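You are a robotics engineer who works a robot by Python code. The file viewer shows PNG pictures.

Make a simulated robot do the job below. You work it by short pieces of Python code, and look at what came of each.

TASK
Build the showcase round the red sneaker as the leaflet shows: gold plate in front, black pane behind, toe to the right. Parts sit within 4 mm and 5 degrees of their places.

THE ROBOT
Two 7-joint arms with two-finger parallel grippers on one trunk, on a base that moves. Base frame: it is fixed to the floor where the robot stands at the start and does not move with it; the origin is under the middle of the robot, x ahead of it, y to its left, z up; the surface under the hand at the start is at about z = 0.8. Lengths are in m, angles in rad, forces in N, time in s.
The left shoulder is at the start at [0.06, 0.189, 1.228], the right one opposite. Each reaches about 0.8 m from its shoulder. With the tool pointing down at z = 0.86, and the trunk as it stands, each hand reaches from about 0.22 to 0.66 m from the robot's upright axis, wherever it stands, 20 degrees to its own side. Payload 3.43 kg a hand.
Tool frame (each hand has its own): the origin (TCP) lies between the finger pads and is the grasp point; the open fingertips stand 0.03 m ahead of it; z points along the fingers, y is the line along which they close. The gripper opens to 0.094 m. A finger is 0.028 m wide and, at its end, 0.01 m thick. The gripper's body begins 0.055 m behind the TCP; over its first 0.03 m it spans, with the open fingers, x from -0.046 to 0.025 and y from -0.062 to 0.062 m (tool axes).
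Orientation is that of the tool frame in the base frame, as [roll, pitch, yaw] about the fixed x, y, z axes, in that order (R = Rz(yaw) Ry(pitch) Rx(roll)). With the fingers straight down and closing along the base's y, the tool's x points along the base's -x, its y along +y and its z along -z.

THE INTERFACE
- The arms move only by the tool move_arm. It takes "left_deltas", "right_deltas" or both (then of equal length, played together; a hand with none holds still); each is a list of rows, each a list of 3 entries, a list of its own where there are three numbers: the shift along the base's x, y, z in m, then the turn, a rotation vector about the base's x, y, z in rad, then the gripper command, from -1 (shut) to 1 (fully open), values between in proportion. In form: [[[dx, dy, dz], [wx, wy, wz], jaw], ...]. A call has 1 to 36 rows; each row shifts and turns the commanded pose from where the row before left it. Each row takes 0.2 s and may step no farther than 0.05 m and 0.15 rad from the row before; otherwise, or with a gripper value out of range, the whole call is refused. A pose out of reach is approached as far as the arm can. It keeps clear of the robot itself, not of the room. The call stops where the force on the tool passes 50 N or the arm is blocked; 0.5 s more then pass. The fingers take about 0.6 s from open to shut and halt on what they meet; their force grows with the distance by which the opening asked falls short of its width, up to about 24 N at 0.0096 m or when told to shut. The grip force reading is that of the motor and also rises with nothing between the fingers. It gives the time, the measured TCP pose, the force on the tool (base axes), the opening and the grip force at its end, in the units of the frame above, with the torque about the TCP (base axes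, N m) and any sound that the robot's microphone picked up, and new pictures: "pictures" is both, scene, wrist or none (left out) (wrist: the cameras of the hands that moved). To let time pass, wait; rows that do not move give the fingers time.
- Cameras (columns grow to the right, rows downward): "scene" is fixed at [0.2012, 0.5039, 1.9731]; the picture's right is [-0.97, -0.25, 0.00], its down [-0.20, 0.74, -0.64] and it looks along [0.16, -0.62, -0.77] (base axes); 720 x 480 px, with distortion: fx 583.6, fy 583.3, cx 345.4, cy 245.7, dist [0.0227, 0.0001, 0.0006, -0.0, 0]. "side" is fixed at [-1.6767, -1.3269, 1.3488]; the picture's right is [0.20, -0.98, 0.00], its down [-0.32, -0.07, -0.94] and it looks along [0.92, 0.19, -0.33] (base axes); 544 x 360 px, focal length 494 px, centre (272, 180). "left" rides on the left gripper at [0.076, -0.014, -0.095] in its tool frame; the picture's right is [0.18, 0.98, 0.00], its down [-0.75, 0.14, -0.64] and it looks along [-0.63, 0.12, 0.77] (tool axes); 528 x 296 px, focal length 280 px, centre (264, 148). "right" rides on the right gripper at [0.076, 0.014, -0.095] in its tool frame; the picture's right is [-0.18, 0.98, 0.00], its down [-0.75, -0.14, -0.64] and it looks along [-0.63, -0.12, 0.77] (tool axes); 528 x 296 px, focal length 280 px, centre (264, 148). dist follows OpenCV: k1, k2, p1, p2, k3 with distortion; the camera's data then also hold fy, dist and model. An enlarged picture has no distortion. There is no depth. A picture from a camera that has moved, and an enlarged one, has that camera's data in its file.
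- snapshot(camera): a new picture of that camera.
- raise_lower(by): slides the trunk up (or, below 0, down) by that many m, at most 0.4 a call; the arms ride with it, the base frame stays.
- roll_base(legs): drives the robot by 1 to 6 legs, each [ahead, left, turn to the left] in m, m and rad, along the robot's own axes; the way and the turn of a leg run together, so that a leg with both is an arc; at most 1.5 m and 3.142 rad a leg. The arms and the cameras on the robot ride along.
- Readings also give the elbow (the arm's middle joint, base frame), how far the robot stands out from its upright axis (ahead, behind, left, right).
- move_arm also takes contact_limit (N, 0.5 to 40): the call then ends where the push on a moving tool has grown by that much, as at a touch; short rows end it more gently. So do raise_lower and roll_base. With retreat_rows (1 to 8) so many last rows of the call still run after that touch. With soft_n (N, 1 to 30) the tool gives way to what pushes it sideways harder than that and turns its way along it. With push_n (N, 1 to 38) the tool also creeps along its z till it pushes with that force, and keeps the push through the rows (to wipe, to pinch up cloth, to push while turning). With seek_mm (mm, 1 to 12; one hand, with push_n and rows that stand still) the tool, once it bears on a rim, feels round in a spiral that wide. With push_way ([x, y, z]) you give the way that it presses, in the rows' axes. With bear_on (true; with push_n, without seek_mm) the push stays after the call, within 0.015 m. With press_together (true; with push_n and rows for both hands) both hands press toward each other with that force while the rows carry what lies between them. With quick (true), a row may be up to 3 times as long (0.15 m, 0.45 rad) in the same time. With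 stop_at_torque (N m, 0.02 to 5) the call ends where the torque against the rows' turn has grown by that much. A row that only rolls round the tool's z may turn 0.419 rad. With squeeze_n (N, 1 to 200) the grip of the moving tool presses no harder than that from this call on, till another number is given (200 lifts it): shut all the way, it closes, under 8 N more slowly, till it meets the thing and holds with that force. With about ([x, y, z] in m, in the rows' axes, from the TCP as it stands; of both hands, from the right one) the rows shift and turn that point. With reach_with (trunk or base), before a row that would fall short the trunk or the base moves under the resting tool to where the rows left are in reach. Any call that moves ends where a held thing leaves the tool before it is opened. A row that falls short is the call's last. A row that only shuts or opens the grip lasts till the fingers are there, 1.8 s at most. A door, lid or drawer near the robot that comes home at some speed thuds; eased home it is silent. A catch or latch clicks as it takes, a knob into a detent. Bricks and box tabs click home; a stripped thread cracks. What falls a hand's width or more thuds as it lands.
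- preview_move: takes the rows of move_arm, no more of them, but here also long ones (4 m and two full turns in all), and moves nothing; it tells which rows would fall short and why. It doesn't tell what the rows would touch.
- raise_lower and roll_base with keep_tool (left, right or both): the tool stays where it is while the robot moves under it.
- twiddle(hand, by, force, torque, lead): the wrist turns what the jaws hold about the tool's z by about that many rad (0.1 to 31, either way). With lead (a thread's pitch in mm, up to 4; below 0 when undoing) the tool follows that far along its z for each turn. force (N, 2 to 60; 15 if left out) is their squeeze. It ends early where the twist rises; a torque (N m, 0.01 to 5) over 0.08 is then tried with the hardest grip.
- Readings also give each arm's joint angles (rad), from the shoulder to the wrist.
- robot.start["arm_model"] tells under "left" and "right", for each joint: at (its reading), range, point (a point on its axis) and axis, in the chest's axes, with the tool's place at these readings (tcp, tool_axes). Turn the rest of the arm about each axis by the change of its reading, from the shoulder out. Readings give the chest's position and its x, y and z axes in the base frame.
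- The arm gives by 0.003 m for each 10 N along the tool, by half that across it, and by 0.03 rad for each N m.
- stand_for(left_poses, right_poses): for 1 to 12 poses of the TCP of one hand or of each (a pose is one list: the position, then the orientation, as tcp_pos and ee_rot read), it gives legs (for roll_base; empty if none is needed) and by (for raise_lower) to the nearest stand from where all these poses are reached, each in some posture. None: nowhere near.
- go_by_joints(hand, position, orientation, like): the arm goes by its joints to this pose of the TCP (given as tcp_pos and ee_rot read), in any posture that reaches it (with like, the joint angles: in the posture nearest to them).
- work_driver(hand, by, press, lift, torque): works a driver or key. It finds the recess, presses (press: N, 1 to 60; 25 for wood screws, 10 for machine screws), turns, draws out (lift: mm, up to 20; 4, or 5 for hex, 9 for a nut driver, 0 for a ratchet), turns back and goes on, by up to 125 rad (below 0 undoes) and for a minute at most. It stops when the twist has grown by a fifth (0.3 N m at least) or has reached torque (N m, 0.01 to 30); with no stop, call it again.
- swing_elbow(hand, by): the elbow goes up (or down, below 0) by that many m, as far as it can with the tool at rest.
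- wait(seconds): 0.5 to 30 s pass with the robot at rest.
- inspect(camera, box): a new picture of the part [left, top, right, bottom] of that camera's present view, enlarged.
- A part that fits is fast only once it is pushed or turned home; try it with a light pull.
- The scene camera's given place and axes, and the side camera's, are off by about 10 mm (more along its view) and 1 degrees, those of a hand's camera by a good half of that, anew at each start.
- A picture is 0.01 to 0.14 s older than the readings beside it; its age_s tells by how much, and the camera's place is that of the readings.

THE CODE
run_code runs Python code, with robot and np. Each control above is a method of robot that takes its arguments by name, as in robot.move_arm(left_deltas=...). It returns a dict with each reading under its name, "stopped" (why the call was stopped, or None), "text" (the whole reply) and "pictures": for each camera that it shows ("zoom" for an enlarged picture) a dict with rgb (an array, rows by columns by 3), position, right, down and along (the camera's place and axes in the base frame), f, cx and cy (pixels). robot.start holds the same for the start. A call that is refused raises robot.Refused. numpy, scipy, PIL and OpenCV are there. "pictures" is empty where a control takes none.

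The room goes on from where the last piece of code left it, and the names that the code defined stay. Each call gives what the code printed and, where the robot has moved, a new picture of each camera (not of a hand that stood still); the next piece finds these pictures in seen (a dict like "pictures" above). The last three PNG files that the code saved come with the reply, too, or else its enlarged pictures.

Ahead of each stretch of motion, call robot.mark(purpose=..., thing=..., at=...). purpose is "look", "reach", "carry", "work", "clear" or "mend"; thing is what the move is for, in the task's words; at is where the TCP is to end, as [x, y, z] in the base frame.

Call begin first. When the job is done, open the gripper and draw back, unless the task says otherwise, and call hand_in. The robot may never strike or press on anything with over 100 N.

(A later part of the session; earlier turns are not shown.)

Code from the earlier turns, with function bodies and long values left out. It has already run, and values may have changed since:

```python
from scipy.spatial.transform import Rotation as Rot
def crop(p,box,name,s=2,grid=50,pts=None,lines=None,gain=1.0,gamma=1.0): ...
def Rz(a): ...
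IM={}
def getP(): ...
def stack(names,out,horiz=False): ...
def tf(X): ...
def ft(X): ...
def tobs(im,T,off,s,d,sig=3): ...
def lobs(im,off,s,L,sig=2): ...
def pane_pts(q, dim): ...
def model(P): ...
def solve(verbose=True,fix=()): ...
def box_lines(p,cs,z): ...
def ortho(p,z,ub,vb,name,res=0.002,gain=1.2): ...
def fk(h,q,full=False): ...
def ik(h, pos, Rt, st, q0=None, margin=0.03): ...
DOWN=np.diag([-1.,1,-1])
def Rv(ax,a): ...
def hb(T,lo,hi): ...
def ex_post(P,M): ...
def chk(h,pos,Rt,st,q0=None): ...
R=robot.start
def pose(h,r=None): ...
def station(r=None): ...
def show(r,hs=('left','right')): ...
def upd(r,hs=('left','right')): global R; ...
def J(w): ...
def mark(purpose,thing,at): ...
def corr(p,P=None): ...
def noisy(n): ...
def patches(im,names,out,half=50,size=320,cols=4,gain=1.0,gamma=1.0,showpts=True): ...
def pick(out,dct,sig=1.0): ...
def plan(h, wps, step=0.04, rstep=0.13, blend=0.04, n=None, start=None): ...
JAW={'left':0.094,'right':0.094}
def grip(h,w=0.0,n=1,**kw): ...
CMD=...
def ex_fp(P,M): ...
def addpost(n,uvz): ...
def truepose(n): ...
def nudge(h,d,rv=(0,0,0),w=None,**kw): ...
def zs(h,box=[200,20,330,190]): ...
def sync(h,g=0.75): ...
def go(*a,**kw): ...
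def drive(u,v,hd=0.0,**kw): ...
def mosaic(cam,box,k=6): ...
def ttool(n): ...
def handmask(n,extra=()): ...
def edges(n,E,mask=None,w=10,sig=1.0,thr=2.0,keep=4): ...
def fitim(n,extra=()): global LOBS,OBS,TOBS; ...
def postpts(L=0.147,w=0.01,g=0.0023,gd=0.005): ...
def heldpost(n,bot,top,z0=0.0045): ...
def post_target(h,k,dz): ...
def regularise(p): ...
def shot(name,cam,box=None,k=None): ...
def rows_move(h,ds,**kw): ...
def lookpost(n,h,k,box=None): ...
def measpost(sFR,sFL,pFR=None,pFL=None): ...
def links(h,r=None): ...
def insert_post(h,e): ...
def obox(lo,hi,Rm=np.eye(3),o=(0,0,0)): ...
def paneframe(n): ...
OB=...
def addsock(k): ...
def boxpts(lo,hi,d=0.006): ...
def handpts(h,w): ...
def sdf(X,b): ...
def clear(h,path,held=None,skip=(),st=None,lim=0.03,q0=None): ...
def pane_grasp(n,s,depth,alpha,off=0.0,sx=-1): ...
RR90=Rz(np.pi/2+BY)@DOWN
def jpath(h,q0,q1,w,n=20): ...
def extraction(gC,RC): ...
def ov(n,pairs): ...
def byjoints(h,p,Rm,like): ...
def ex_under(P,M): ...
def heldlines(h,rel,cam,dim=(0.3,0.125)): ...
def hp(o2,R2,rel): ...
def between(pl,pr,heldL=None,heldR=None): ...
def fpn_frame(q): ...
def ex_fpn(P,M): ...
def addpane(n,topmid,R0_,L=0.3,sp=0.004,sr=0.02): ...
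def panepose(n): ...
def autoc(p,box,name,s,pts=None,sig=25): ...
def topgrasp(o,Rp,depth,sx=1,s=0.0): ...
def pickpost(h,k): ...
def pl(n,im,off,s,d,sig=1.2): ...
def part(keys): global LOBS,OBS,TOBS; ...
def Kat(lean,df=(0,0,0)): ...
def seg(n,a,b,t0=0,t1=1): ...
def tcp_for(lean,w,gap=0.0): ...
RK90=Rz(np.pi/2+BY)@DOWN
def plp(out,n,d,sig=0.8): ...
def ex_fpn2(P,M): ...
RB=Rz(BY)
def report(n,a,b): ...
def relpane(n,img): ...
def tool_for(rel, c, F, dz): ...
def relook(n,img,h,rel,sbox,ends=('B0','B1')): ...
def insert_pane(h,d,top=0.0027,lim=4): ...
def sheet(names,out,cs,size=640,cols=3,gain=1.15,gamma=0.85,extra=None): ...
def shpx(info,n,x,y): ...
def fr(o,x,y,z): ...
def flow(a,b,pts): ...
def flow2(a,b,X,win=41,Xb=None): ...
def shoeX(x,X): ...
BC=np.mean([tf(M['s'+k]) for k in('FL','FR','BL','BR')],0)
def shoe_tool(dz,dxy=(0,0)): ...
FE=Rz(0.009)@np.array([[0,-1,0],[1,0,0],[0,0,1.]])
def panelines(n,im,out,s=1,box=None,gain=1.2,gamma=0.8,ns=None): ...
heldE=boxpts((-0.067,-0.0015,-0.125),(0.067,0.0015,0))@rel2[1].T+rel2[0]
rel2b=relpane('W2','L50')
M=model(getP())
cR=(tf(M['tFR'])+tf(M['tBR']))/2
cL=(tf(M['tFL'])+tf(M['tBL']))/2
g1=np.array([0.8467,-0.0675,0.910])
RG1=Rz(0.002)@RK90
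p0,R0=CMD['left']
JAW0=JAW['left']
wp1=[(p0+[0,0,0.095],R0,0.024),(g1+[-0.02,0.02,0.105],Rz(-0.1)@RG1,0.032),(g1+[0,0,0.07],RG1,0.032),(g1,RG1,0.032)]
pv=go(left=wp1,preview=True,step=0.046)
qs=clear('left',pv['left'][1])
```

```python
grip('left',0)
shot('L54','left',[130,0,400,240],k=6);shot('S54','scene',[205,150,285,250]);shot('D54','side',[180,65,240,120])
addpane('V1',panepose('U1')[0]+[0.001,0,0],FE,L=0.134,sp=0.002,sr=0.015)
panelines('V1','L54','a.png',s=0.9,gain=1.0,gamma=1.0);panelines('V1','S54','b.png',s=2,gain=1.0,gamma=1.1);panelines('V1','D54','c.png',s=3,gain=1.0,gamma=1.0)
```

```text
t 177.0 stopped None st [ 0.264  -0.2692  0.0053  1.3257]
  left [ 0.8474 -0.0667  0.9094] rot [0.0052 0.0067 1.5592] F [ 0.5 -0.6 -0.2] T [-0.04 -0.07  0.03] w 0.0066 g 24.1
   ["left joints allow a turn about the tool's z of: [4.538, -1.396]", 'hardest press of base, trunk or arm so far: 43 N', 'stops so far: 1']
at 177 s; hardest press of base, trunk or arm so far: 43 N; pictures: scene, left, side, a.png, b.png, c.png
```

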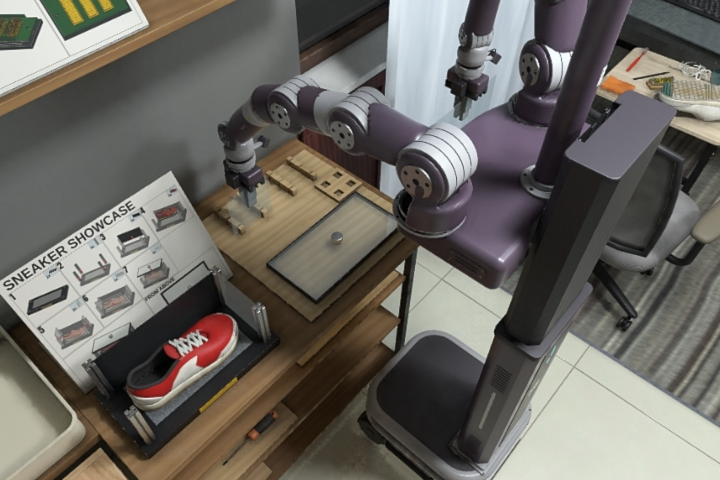

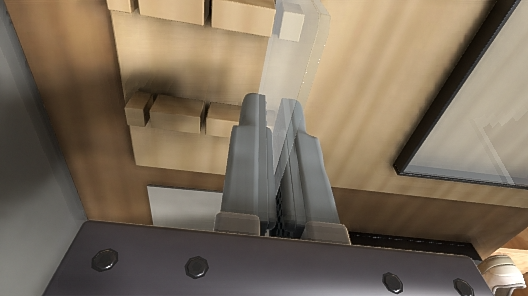

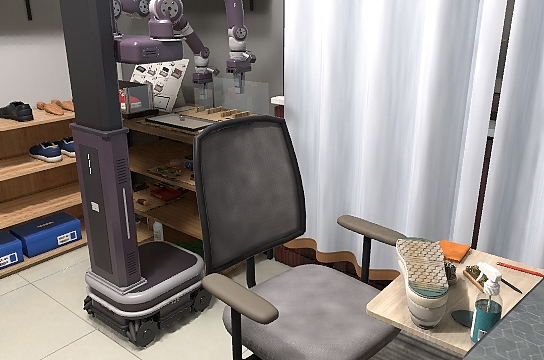

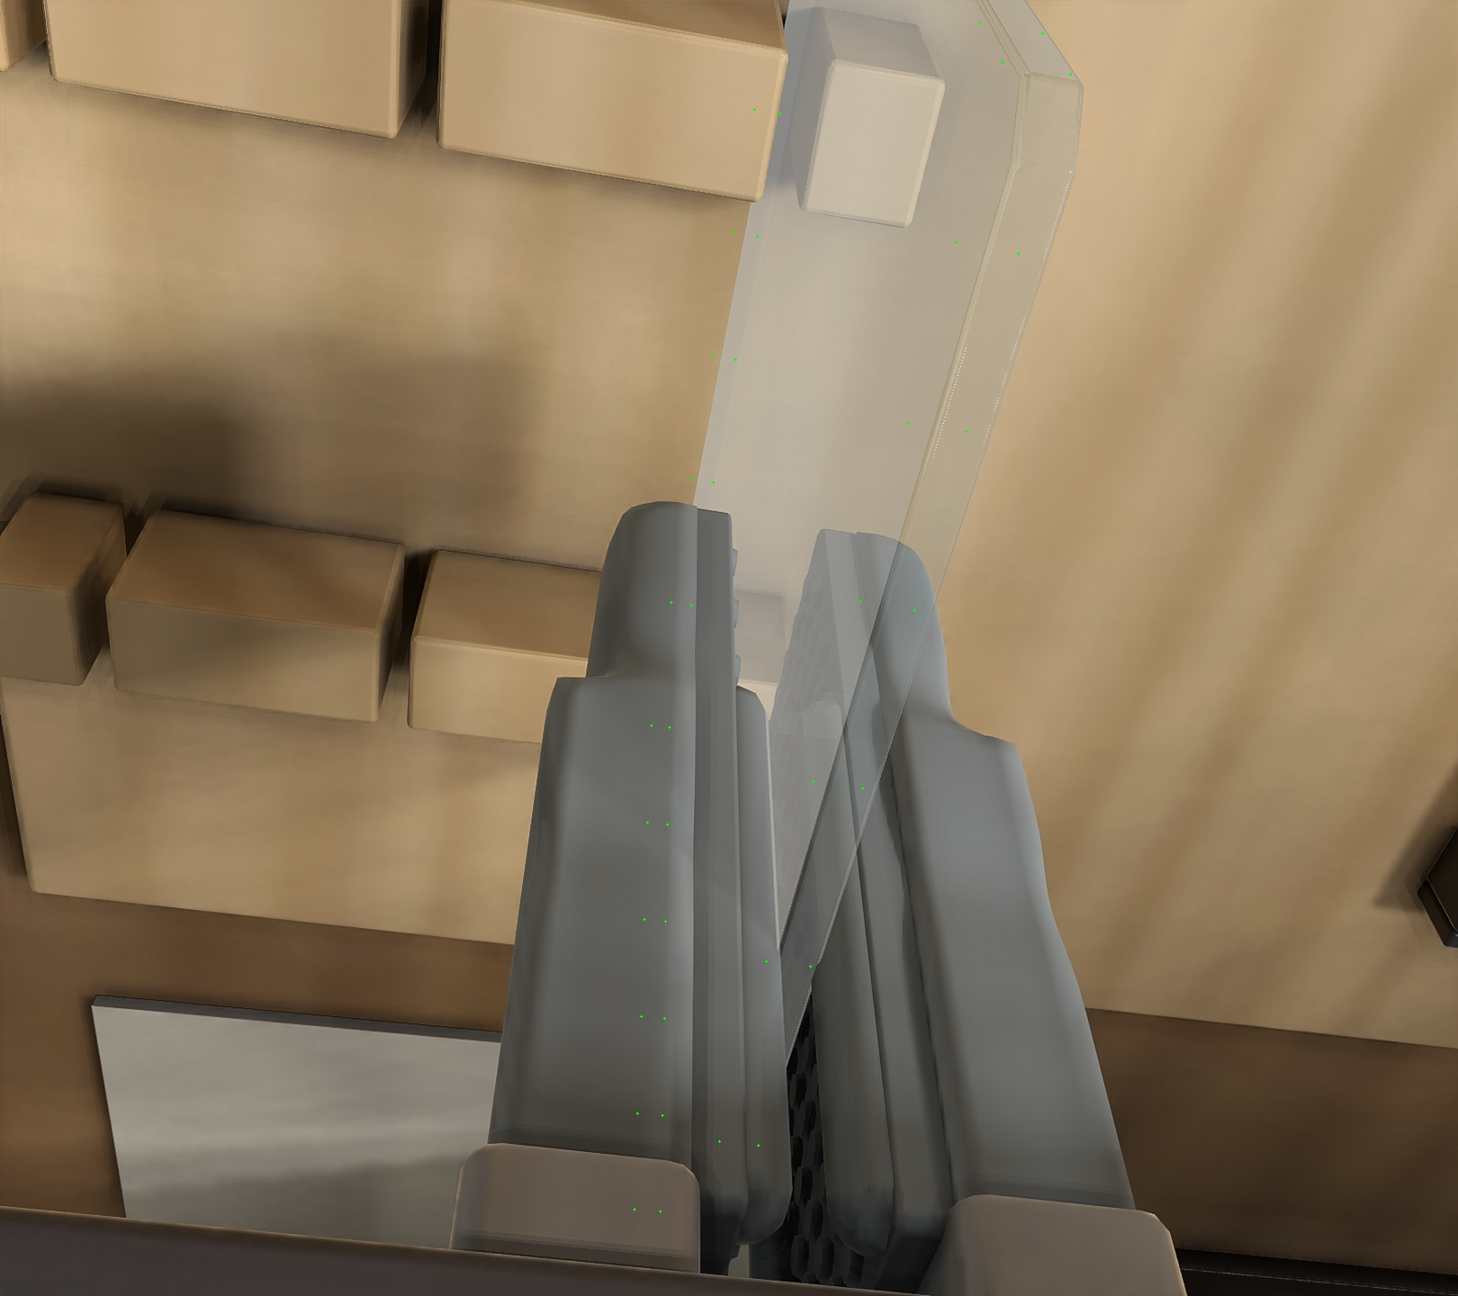

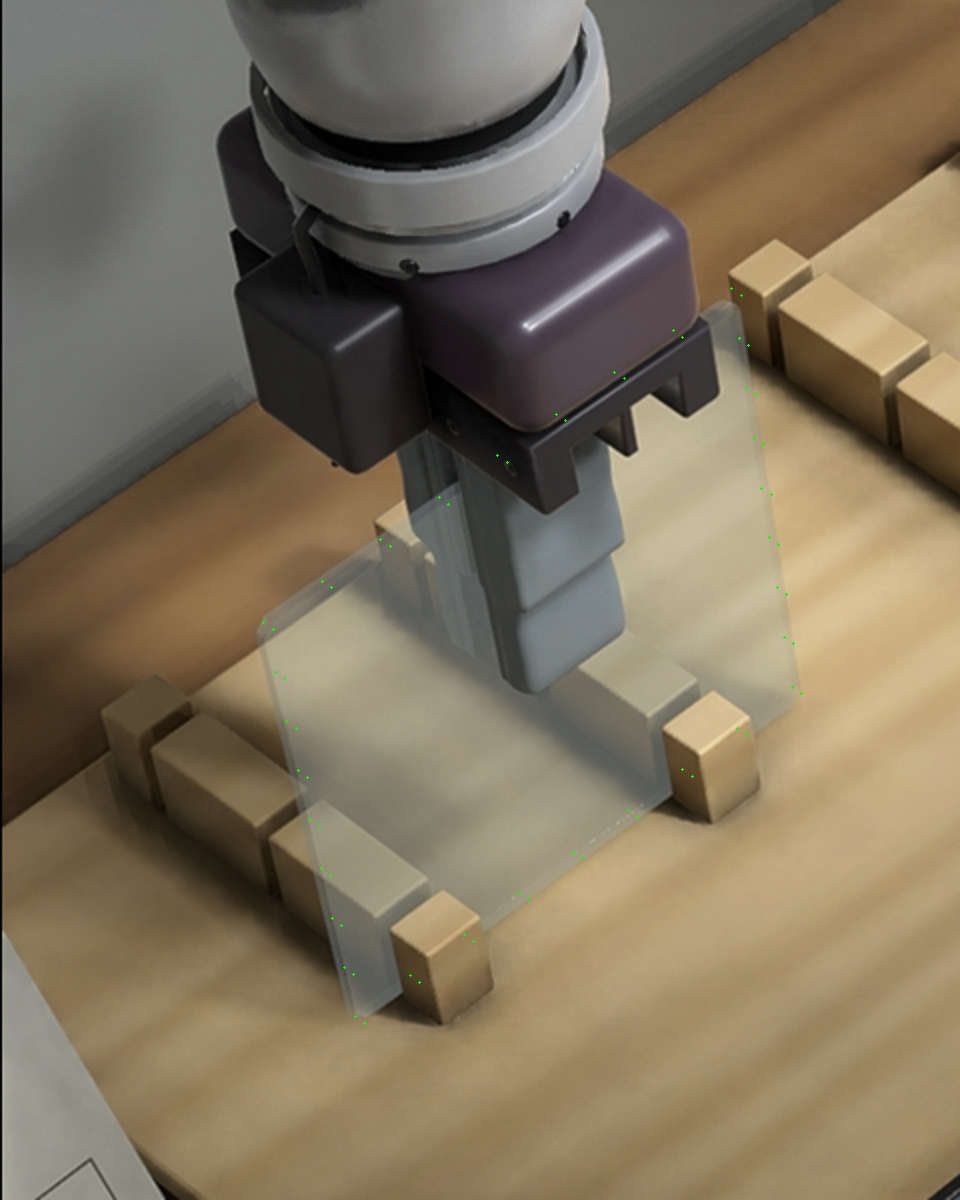

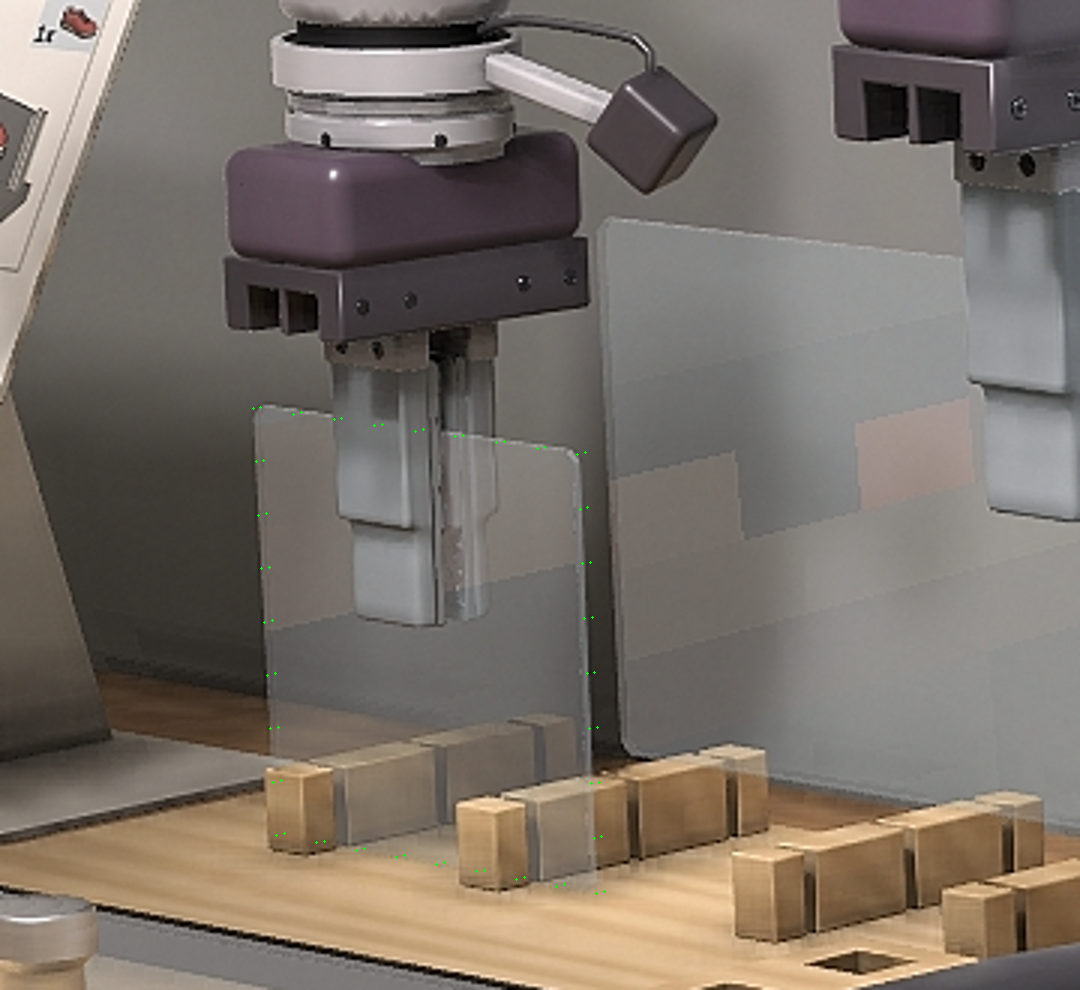

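```python
print([j['range'] for j in robot.start['arm_model']['right']['joints']] if 'joints' in robot.start['arm_model']['right'] else robot.start['arm_model']['right'])
cF=(tf(M['tFL'])+tf(M['tFR']))/2
for v0 in(0.02,0.06,0.10,0.14):
  for u0 in (0.265,0.23):
    st=(u0,v0,0.0,1.325);out=[]
    for h,p_,R_,q0 in[('left',cL+[0,0,0.11],DOWN,[0.6,0.8,0.3,1.6,0,0.3,-0.6]),('left',cL+[0,0,-0.023],DOWN,[0.6,1.0,0.3,1.5,0,0.2,-0.6]),('right',cF+[0,0,0.11],RR90,[1.0,1.2,0.0,1.1,0,0.7,0.4]),('right',cF+[0,0,-0.023],RR90,[1.0,1.4,0,1.0,0,0.7,0.4]),('right',(0.6235,-0.1555,0.86),RR90,[0,1.2,0,1.5,0,0.3,1.5]),('right',(0.624,0.3176,0.98),RR90,[1.0,1.4,0,1.0,0,0.7,0.4]),('left',(0.6235,-0.1555,0.86),DOWN,[-0.8,1.4,0,1.0,0,0.7,0.8])]:
        q_,e_,er_=ik(h,np.array(p_),R_,st,np.array(q0,float));out.append('%s e%.0f J1 %.2f J4 %.2f J6 %.2f'%(h[0],e_*1000,q_[0],q_[3],q_[5]))
    print(u0,v0,' | '.join(out))
```

```text
{'at': [0.75136, 0.31468, 0.43686, 1.82596, 0.0007, 0.56357, -0.75206], 'range': [[-2.25147, 2.25147], [-0.31416, 2.70526], [-0.45379, 1.65806], [0.03491, 2.56563], [-2.86234, 2.86234], [-2.00713, 0.95993], [-3.00197, 3.00197]], 'point': [[0.0582, -0.1881, -0.0994], [0.058, -0.188, 0.0006], [0.0937, -0.2215, 0.1517], [0.1913, -0.3127, 0.2442], [0.2466, -0.3644, 0.1897], [0.3187, -0.4316, 0.0344], [0.3188, -0.4316, -0.0356]], 'axis': [[0.0016, -0.0006, -1.0], [0.6827, 0.7307, 0.0006], [0.6827, 0.7307, 0.0006], [0.6827, 0.7307, 0.0006], [0.392, -0.3655, -0.8443], [0.6831, 0.7303, 0.001], [0.0022, -0.0007, -1.0]], 'slides': [False, False, False, False, False, False, False], 'tcp': [0.3191, -0.4317, -0.1706], 'tool_axes': [[-1.0, 0.0, -0.0022], [0.0, 1.0, -0.0007], [0.0022, -0.0007, -1.0]]}
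0.265 0.02 l e0 J1 0.72 J4 1.70 J6 0.42 | l e0 J1 0.72 J4 1.49 J6 0.24 | r e0 J1 -1.13 J4 1.16 J6 0.87 | r e0 J1 -1.13 J4 0.75 J6 0.81 | r e0 J1 -0.04 J4 1.24 J6 -0.00 | r e3 J1 -1.02 J4 0.79 J6 0.93 | l e0 J1 -0.88 J4 1.00 J6 0.49
0.23 0.02 l e0 J1 0.66 J4 1.62 J6 0.49 | l e0 J1 0.66 J4 1.39 J6 0.33 | r e1 J1 -1.07 J4 1.08 J6 0.93 | r e0 J1 -1.08 J4 0.64 J6 0.93 | r e0 J1 -0.04 J4 1.47 J6 -0.00 | r e9 J1 -0.97 J4 0.71 J6 0.93 | l e0 J1 -0.83 J4 0.89 J6 0.60
0.265 0.06 l e0 J1 0.64 J4 1.77 J6 0.36 | l e0 J1 0.64 J4 1.57 J6 0.15 | r e0 J1 -1.10 J4 1.31 J6 0.73 | r e0 J1 -1.10 J4 1.05 J6 0.61 | r e0 J1 0.09 J4 1.24 J6 -0.00 | r e0 J1 -0.98 J4 1.04 J6 0.80 | l e0 J1 -0.93 J4 0.82 J6 0.65
0.23 0.06 l e0 J1 0.59 J4 1.69 J6 0.43 | l e0 J1 0.59 J4 1.46 J6 0.25 | r e0 J1 -1.04 J4 1.31 J6 0.79 | r e0 J1 -1.04 J4 0.89 J6 0.71 | r e0 J1 0.08 J4 1.48 J6 -0.00 | r e0 J1 -0.93 J4 0.77 J6 0.93 | l e0 J1 -0.88 J4 0.59 J6 0.82
0.265 0.1 l e0 J1 0.55 J4 1.80 J6 0.31 | l e0 J1 0.55 J4 1.64 J6 0.08 | r e0 J1 -1.06 J4 1.44 J6 0.62 | r e0 J1 -1.06 J4 1.21 J6 0.47 | r e0 J1 0.22 J4 1.28 J6 -0.00 | r e0 J1 -0.93 J4 1.17 J6 0.65 | l e2 J1 -0.98 J4 0.44 J6 0.93
0.23 0.1 l e0 J1 0.50 J4 1.75 J6 0.38 | l e0 J1 0.50 J4 1.54 J6 0.18 | r e0 J1 -1.00 J4 1.39 J6 0.67 | r e0 J1 -1.00 J4 1.08 J6 0.55 | r e0 J1 0.20 J4 1.53 J6 -0.00 | r e0 J1 -0.88 J4 1.07 J6 0.74 | l e11 J1 -0.93 J4 0.37 J6 0.93
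0.265 0.14 l e0 J1 0.44 J4 1.88 J6 0.26 | l e0 J1 0.44 J4 1.67 J6 0.03 | r e0 J1 -1.01 J4 1.59 J6 0.51 | r e0 J1 -1.01 J4 1.38 J6 0.34 | r e0 J1 0.34 J4 1.34 J6 0.00 | r e0 J1 -0.88 J4 1.24 J6 0.54 | l e18 J1 -1.02 J4 0.34 J6 0.92
0.23 0.14 l e0 J1 0.40 J4 1.79 J6 0.34 | l e0 J1 0.40 J4 1.61 J6 0.12 | r e0 J1 -0.95 J4 1.50 J6 0.57 | r e0 J1 -0.95 J4 1.26 J6 0.42 | r e0 J1 0.31 J4 1.67 J6 -0.00 | r e0 J1 -0.83 J4 1.31 J6 0.60 | l e28 J1 -0.97 J4 0.34 J6 0.89
at 177 s; hardest press of base, trunk or arm so far: 43 N; pictures: none, as the robot has not moved
```

```python
rel1=rel2b
ST2=(0.265,0.04,0.0053,1.325)
A_,B_=tf(M['tFL']),tf(M['tBL']);e1_=(B_-A_)*[1,1,0];e1_/=np.linalg.norm(e1_);FL_=np.stack([e1_,np.cross([0,0,1],e1_),[0,0,1]],1)
ptL,RtL=tool_for(rel1,cL,FL_,0.008);print(ptL,Rot.from_matrix(RtL@DOWN.T).as_rotvec())
s0=station();pre=ptL+[s0[0]-ST2[0],s0[1]-ST2[1],0.024]
p0,R0=CMD['left']
wp=[(p0+[0,0,0.085],R0,None),(pre+[0.075,-0.13,0.0],Rz(0.55)@RtL,None),(pre,RtL,None)]
pv=go(left=wp,preview=True,step=0.042);OB.pop('E1',None)
qs=clear('left',pv['left'][1],heldE,lim=0.05);print(np.array(qs).round(2))
heldF=boxpts((-0.149,-0.0015,-0.022),(0.149,0.0015,0.103))
for v0 in np.linspace(s0[1],0.04,4):
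    d_=np.array([0,v0-s0[1],0]);st=(s0[0],v0,s0[2],s0[3])
    clear('left',[(pre+d_,RtL,0.007)],heldE,st=st,q0=qs[-1],lim=0.06);clear('right',[(CMD['right'][0]+d_,CMD['right'][1],0.007)],heldF,st=st,lim=0.06)
print([l for l in R['text'].split('\n') if 'stands' in l or 'ahead' in l])
```

```text
[0.6241 0.4729 1.0606] [ 0.0002 -0.0015 -0.0057]
16 every row is in reach
left ik err 0.0 mm q end [ 0.67  0.52  0.53  1.62 -0.    0.47 -0.68] {'held/rack': (-6, 0), 'held/board': (23, 0), 'held/table': (29, 0), 'fore/shelfB': (30, 4), 'held/postFR': (30, 15), 'held/postBR': (31, 14), 'held/endR': (31, 15), 'held/black': (32, 15), 'held/leaflet': (45, 6)}
[[ 0.02  1.47  0.08  0.84 -0.    0.76  1.54]
 [ 0.02  1.35  0.08  0.96 -0.    0.76  1.54]
 [ 0.03  1.25  0.08  1.08 -0.    0.73  1.48]
 [ 0.05  1.14  0.16  1.17 -0.    0.68  1.34]
 [ 0.08  1.03  0.23  1.24 -0.    0.64  1.19]
 [ 0.11  0.94  0.29  1.32 -0.    0.6   1.04]
 [ 0.14  0.85  0.35  1.39 -0.    0.56  0.88]
 [ 0.17  0.76  0.39  1.45 -0.    0.54  0.73]
 [ 0.21  0.68  0.44  1.51 -0.    0.51  0.57]
 [ 0.25  0.61  0.48  1.56 -0.    0.5   0.41]
 [ 0.3   0.55  0.51  1.6  -0.    0.48  0.24]
 [ 0.37  0.52  0.53  1.63 -0.    0.47  0.04]
 [ 0.46  0.51  0.53  1.64 -0.    0.46 -0.17]
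 [ 0.55  0.5   0.53  1.64 -0.    0.46 -0.38]
 [ 0.63  0.51  0.53  1.63 -0.    0.47 -0.59]
 [ 0.67  0.52  0.53  1.62 -0.    0.47 -0.68]]
left ik err 0.0 mm q end [ 0.67  0.52  0.53  1.62 -0.    0.47 -0.68] {'held/postFR': (30, 0), 'held/postBR': (31, 0), 'held/endR': (31, 0), 'held/black': (32, 0)}
right ik err 0.0 mm q end [ 0.47  0.27  0.96  1.78  0.02  0.13 -2.05] {}
left ik err 0.0 mm q end [ 0.67  0.52  0.53  1.62 -0.    0.47 -0.68] {'held/black': (32, 0)}
right ik err 0.0 mm q end [ 0.47  0.27  0.96  1.78  0.02  0.13 -2.05] {}
left ik err 0.0 mm q end [ 0.67  0.52  0.53  1.62 -0.    0.47 -0.68] {'held/black': (32, 0)}
right ik err 0.0 mm q end [ 0.47  0.27  0.96  1.78  0.02  0.13 -2.05] {}
left ik err 0.0 mm q end [ 0.67  0.52  0.53  1.62 -0.    0.47 -0.68] {'held/postFL': (30, 0), 'held/postBL': (31, 0), 'held/black': (32, 0)}
right ik err 0.0 mm q end [ 0.47  0.27  0.96  1.78  0.02  0.13 -2.05] {}
['stands out: [0.636, 0.263, 0.255, 0.417]']
at 177 s; hardest press of base, trunk or arm so far: 43 N; pictures: scene, side
```

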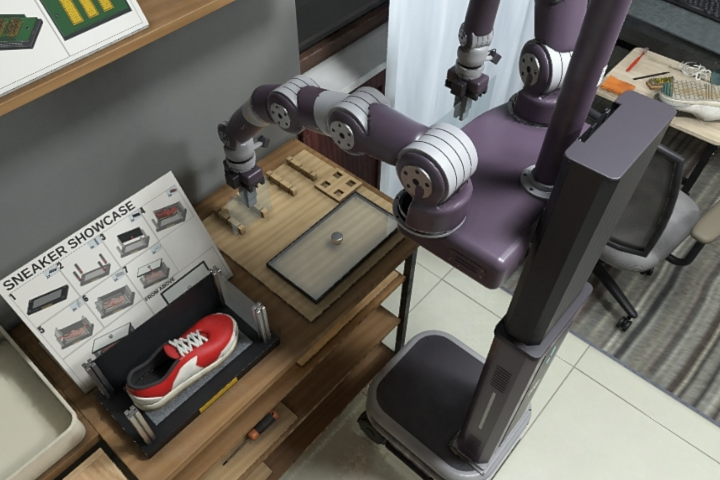

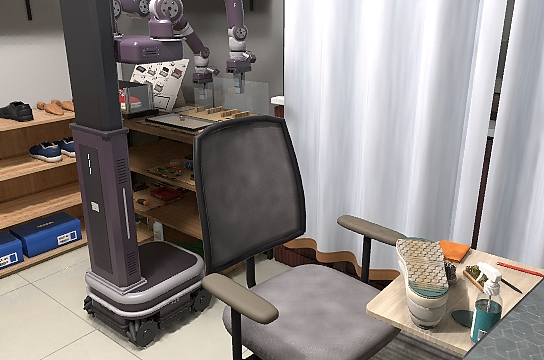

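```python
mark('carry','second clear end pane',ptL-[0,0,0.134])
go(left=wp,step=0.042)
if not R['stopped']:
    drive(ST2[0],ST2[1],station()[2])
print(CMD['left'][0],ptL)
```

```text
t 180.8 stopped None st [ 0.2648 -0.2687  0.0053  1.3243]
  left [0.6213 0.1633 1.0853] rot [-0.0016 -0.002  -0.012 ] F [ 0.  -0.7 -0.8] T [ 0.03 -0.01 -0.01] w 0.0066 g 24.1
   ["left joints allow a turn about the tool's z of: [2.269, -3.665]", 'hardest press of base, trunk or arm so far: 43 N', 'stops so far: 1']
   err left [-1.8 -0.4  0.7] [-0.0018 -0.0004 -0.0063]
leg [0.0018 0.3087] 0.0
t 183.4 stopped None st [0.2636 0.0423 0.004  1.3264]
  left [0.6212 0.4736 1.0835] rot [-0.0036 -0.003  -0.009 ] F [ 0.   0.6 -0.1] T [-0.01  0.02  0.01] w 0.0066 g 24.4
  right [ 0.5704 -0.2698  1.0318] rot [-0.0036 -0.002   1.5652] F [-0.4  0.  -1.9] T [-0.    0.02 -0.02] w 0.0072 g 23.9
   ['hardest press of base, trunk or arm so far: 43 N', 'stops so far: 1']
[0.6212 0.4737 1.0839] [0.6241 0.4729 1.0606]
at 183 s; hardest press of base, trunk or arm so far: 43 N; pictures: scene, right, left, side
```

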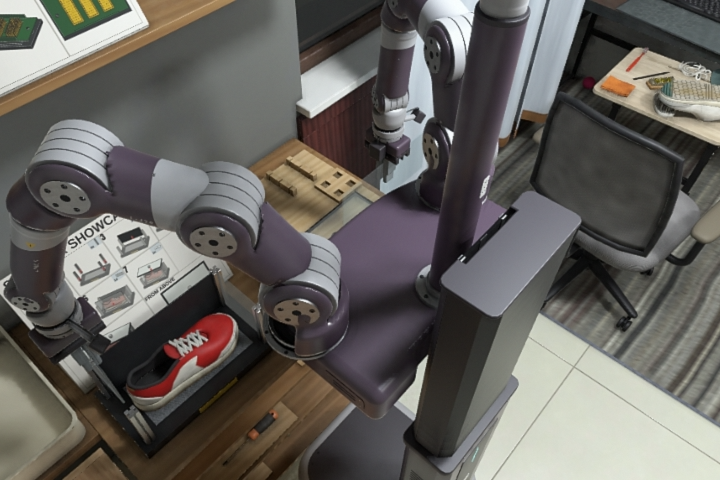

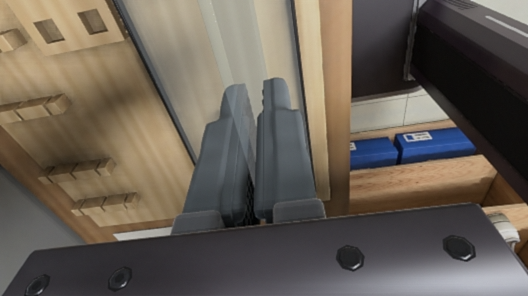

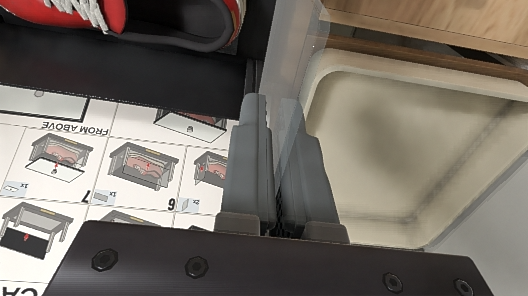

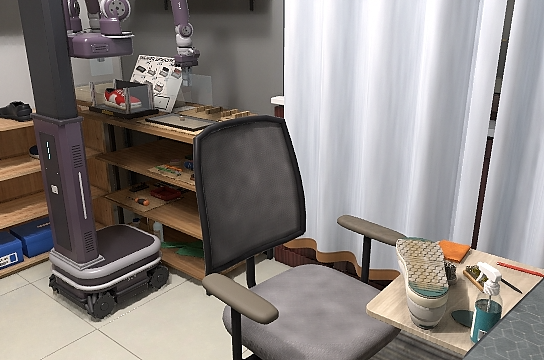

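```python
shot('L55','left',[100,0,400,240],k=6);shot('S55','scene',[60,320,175,460]);shot('D55','side',[80,50,140,120])
tp,tR=truepose('L55');addpane('W1',tp+tR@rel1[0],tR@rel1[1],L=0.134,sp=0.002,sr=0.003)
report('W1','FL','BL')
panelines('W1','L55','a.png',s=0.8,gain=1.2,gamma=0.75);panelines('W1','S55','b.png',s=1.7,gain=1.2,gamma=0.75);panelines('W1','D55','c.png',s=3,gain=1.1,gamma=0.85)
```

```text
span 0.1439848360249193 ends (along, across, up) mm [-68.4   1.1  30.8] [63.5  0.6 30.8] turn needed [0.0038 0.     0.0035]
at 183 s; hardest press of base, trunk or arm so far: 43 N; pictures: a.png, b.png, c.png
```

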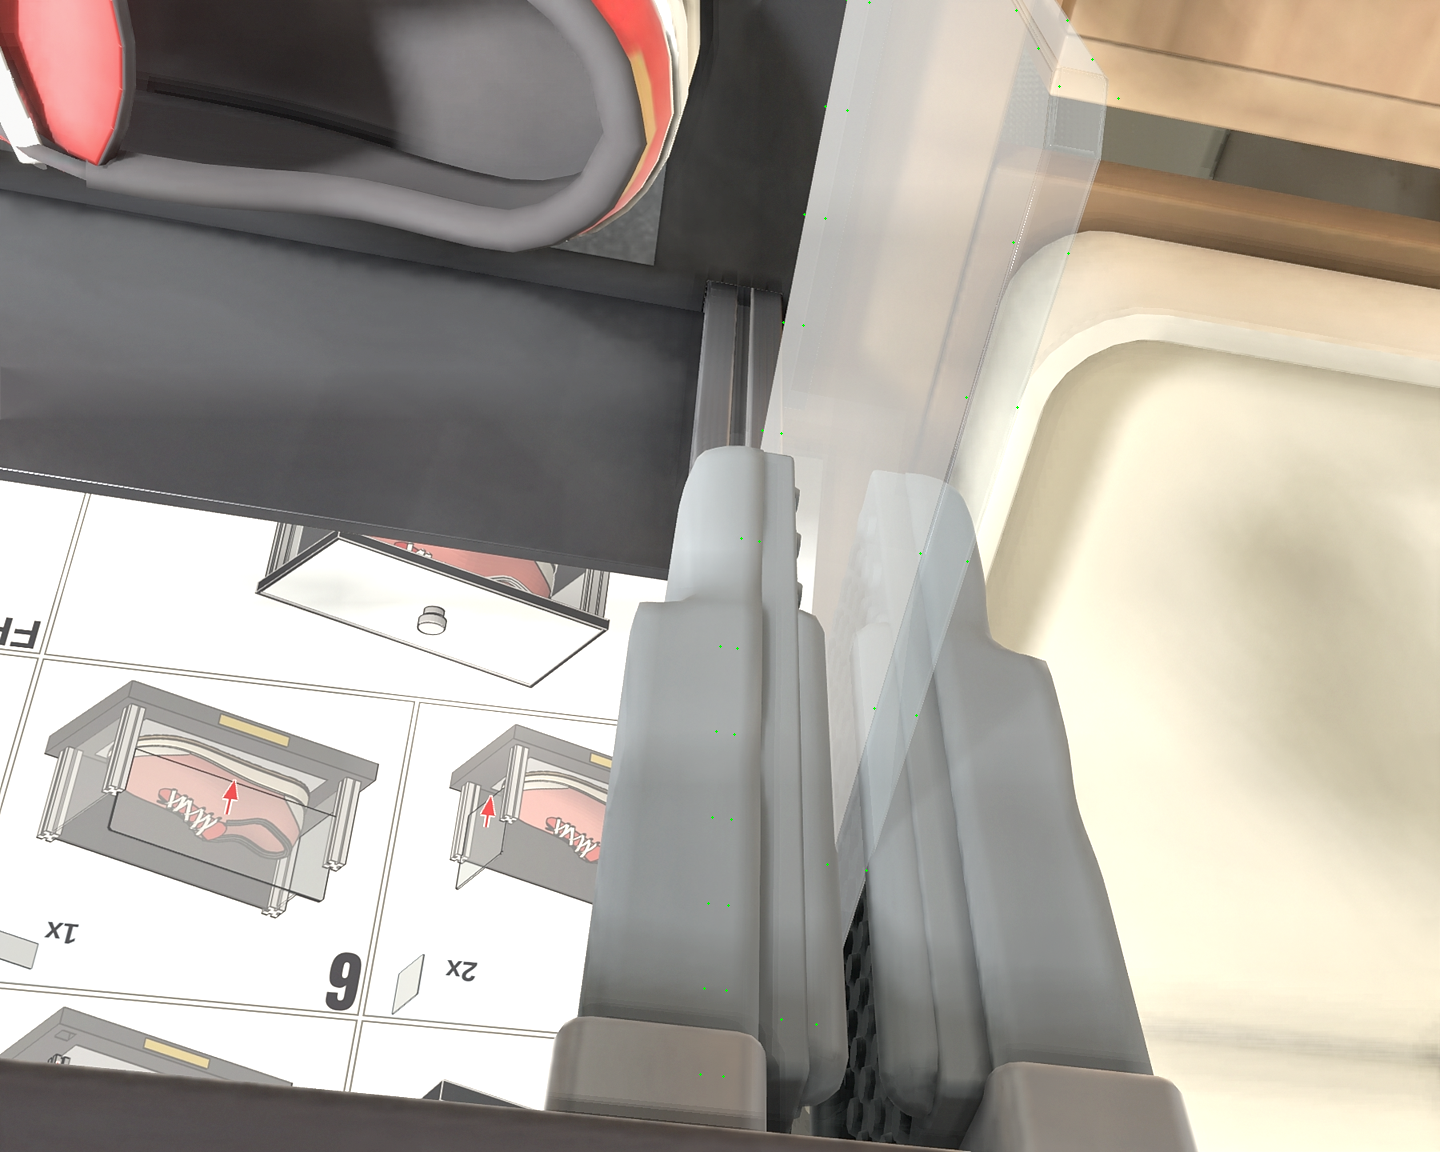

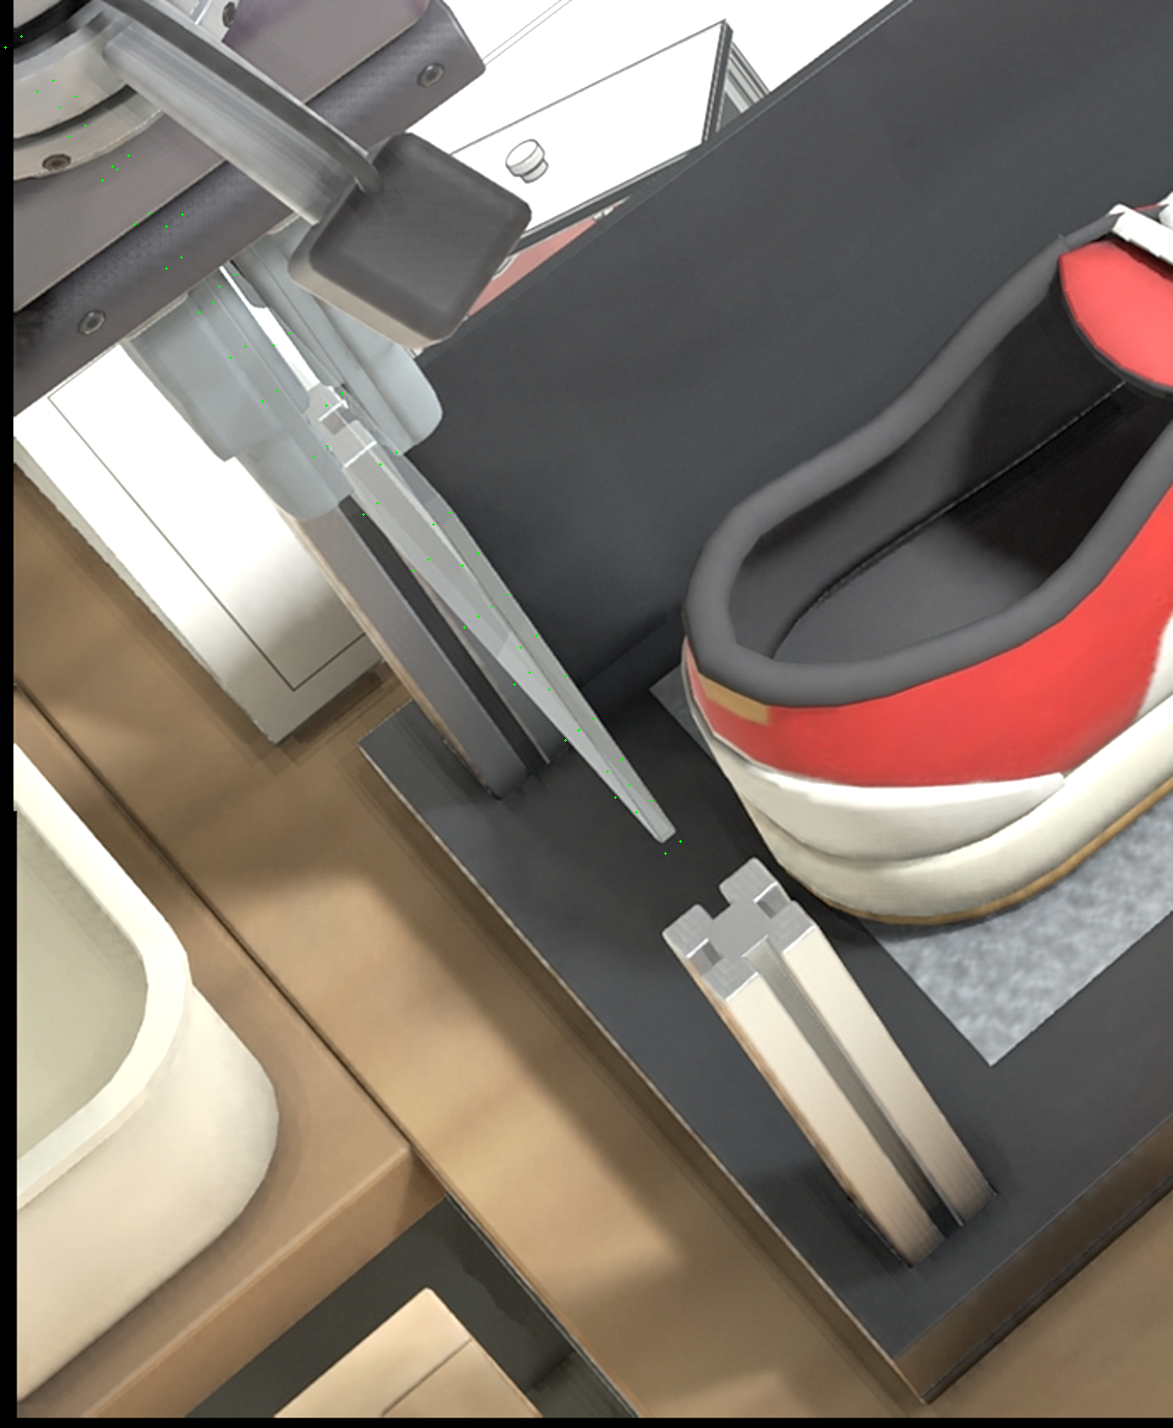

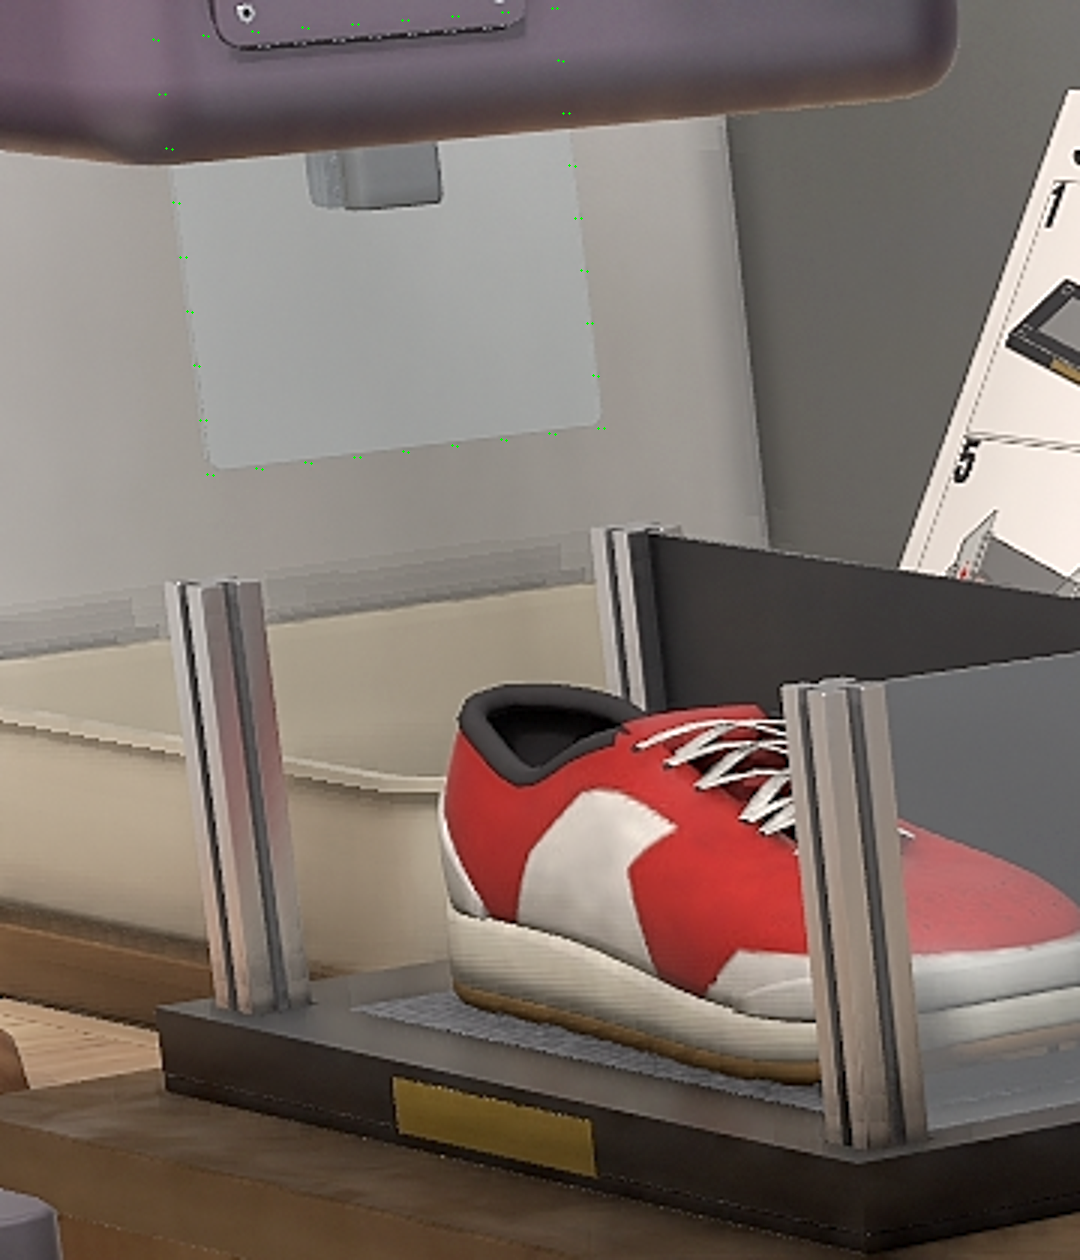

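```python
rows_move('left',[[0.0012,-0.0003,-0.012,0.002,0,0.002],[0.001,-0.0003,-0.011,0.001,0,0.0015],[0.0003,0,-0.0052],[0,0,0]])
shot('L56','left',[100,0,400,240],k=6);shot('S56','scene',[60,320,175,460]);shot('D56','side',[80,50,140,120])
tp,tR=truepose('L56');addpane('W1b',tp+tR@rel1[0],tR@rel1[1],L=0.134,sp=0.0015,sr=0.003)
report('W1b','FL','BL')
patches('S56',['W1bB0','W1bB1','W1bT0'],'c1.png',half=50,size=600,cols=3,gain=1.15,gamma=0.8,showpts=False)
patches('D56',['W1bB0','W1bB1'],'c2.png',half=40,size=600,cols=2,gain=1.1,gamma=1.1,showpts=False)
panelines('W1b','L56','a.png',s=0.8,gain=1.1,gamma=0.8)
```

```text
t 185.3 stopped None st [0.2643 0.0397 0.0039 1.3248]
  left [0.6243 0.4706 1.056 ] rot [-0.0026 -0.005  -0.013 ] F [ 0.1 -0.4 -0.1] T [-0.02 -0.    0.02] w 0.0066 g 24.1
   ["left joints allow a turn about the tool's z of: [2.269, -3.665]", 'hardest press of base, trunk or arm so far: 43 N', 'stops so far: 1']
span 0.1439848360249193 ends (along, across, up) mm [-66.   -2.    3.2] [65.9 -2.7  3.5] turn needed [0.003  0.002  0.0052]
at 185 s; hardest press of base, trunk or arm so far: 43 N; pictures: scene, left, side, c1.png, c2.png, a.png
```

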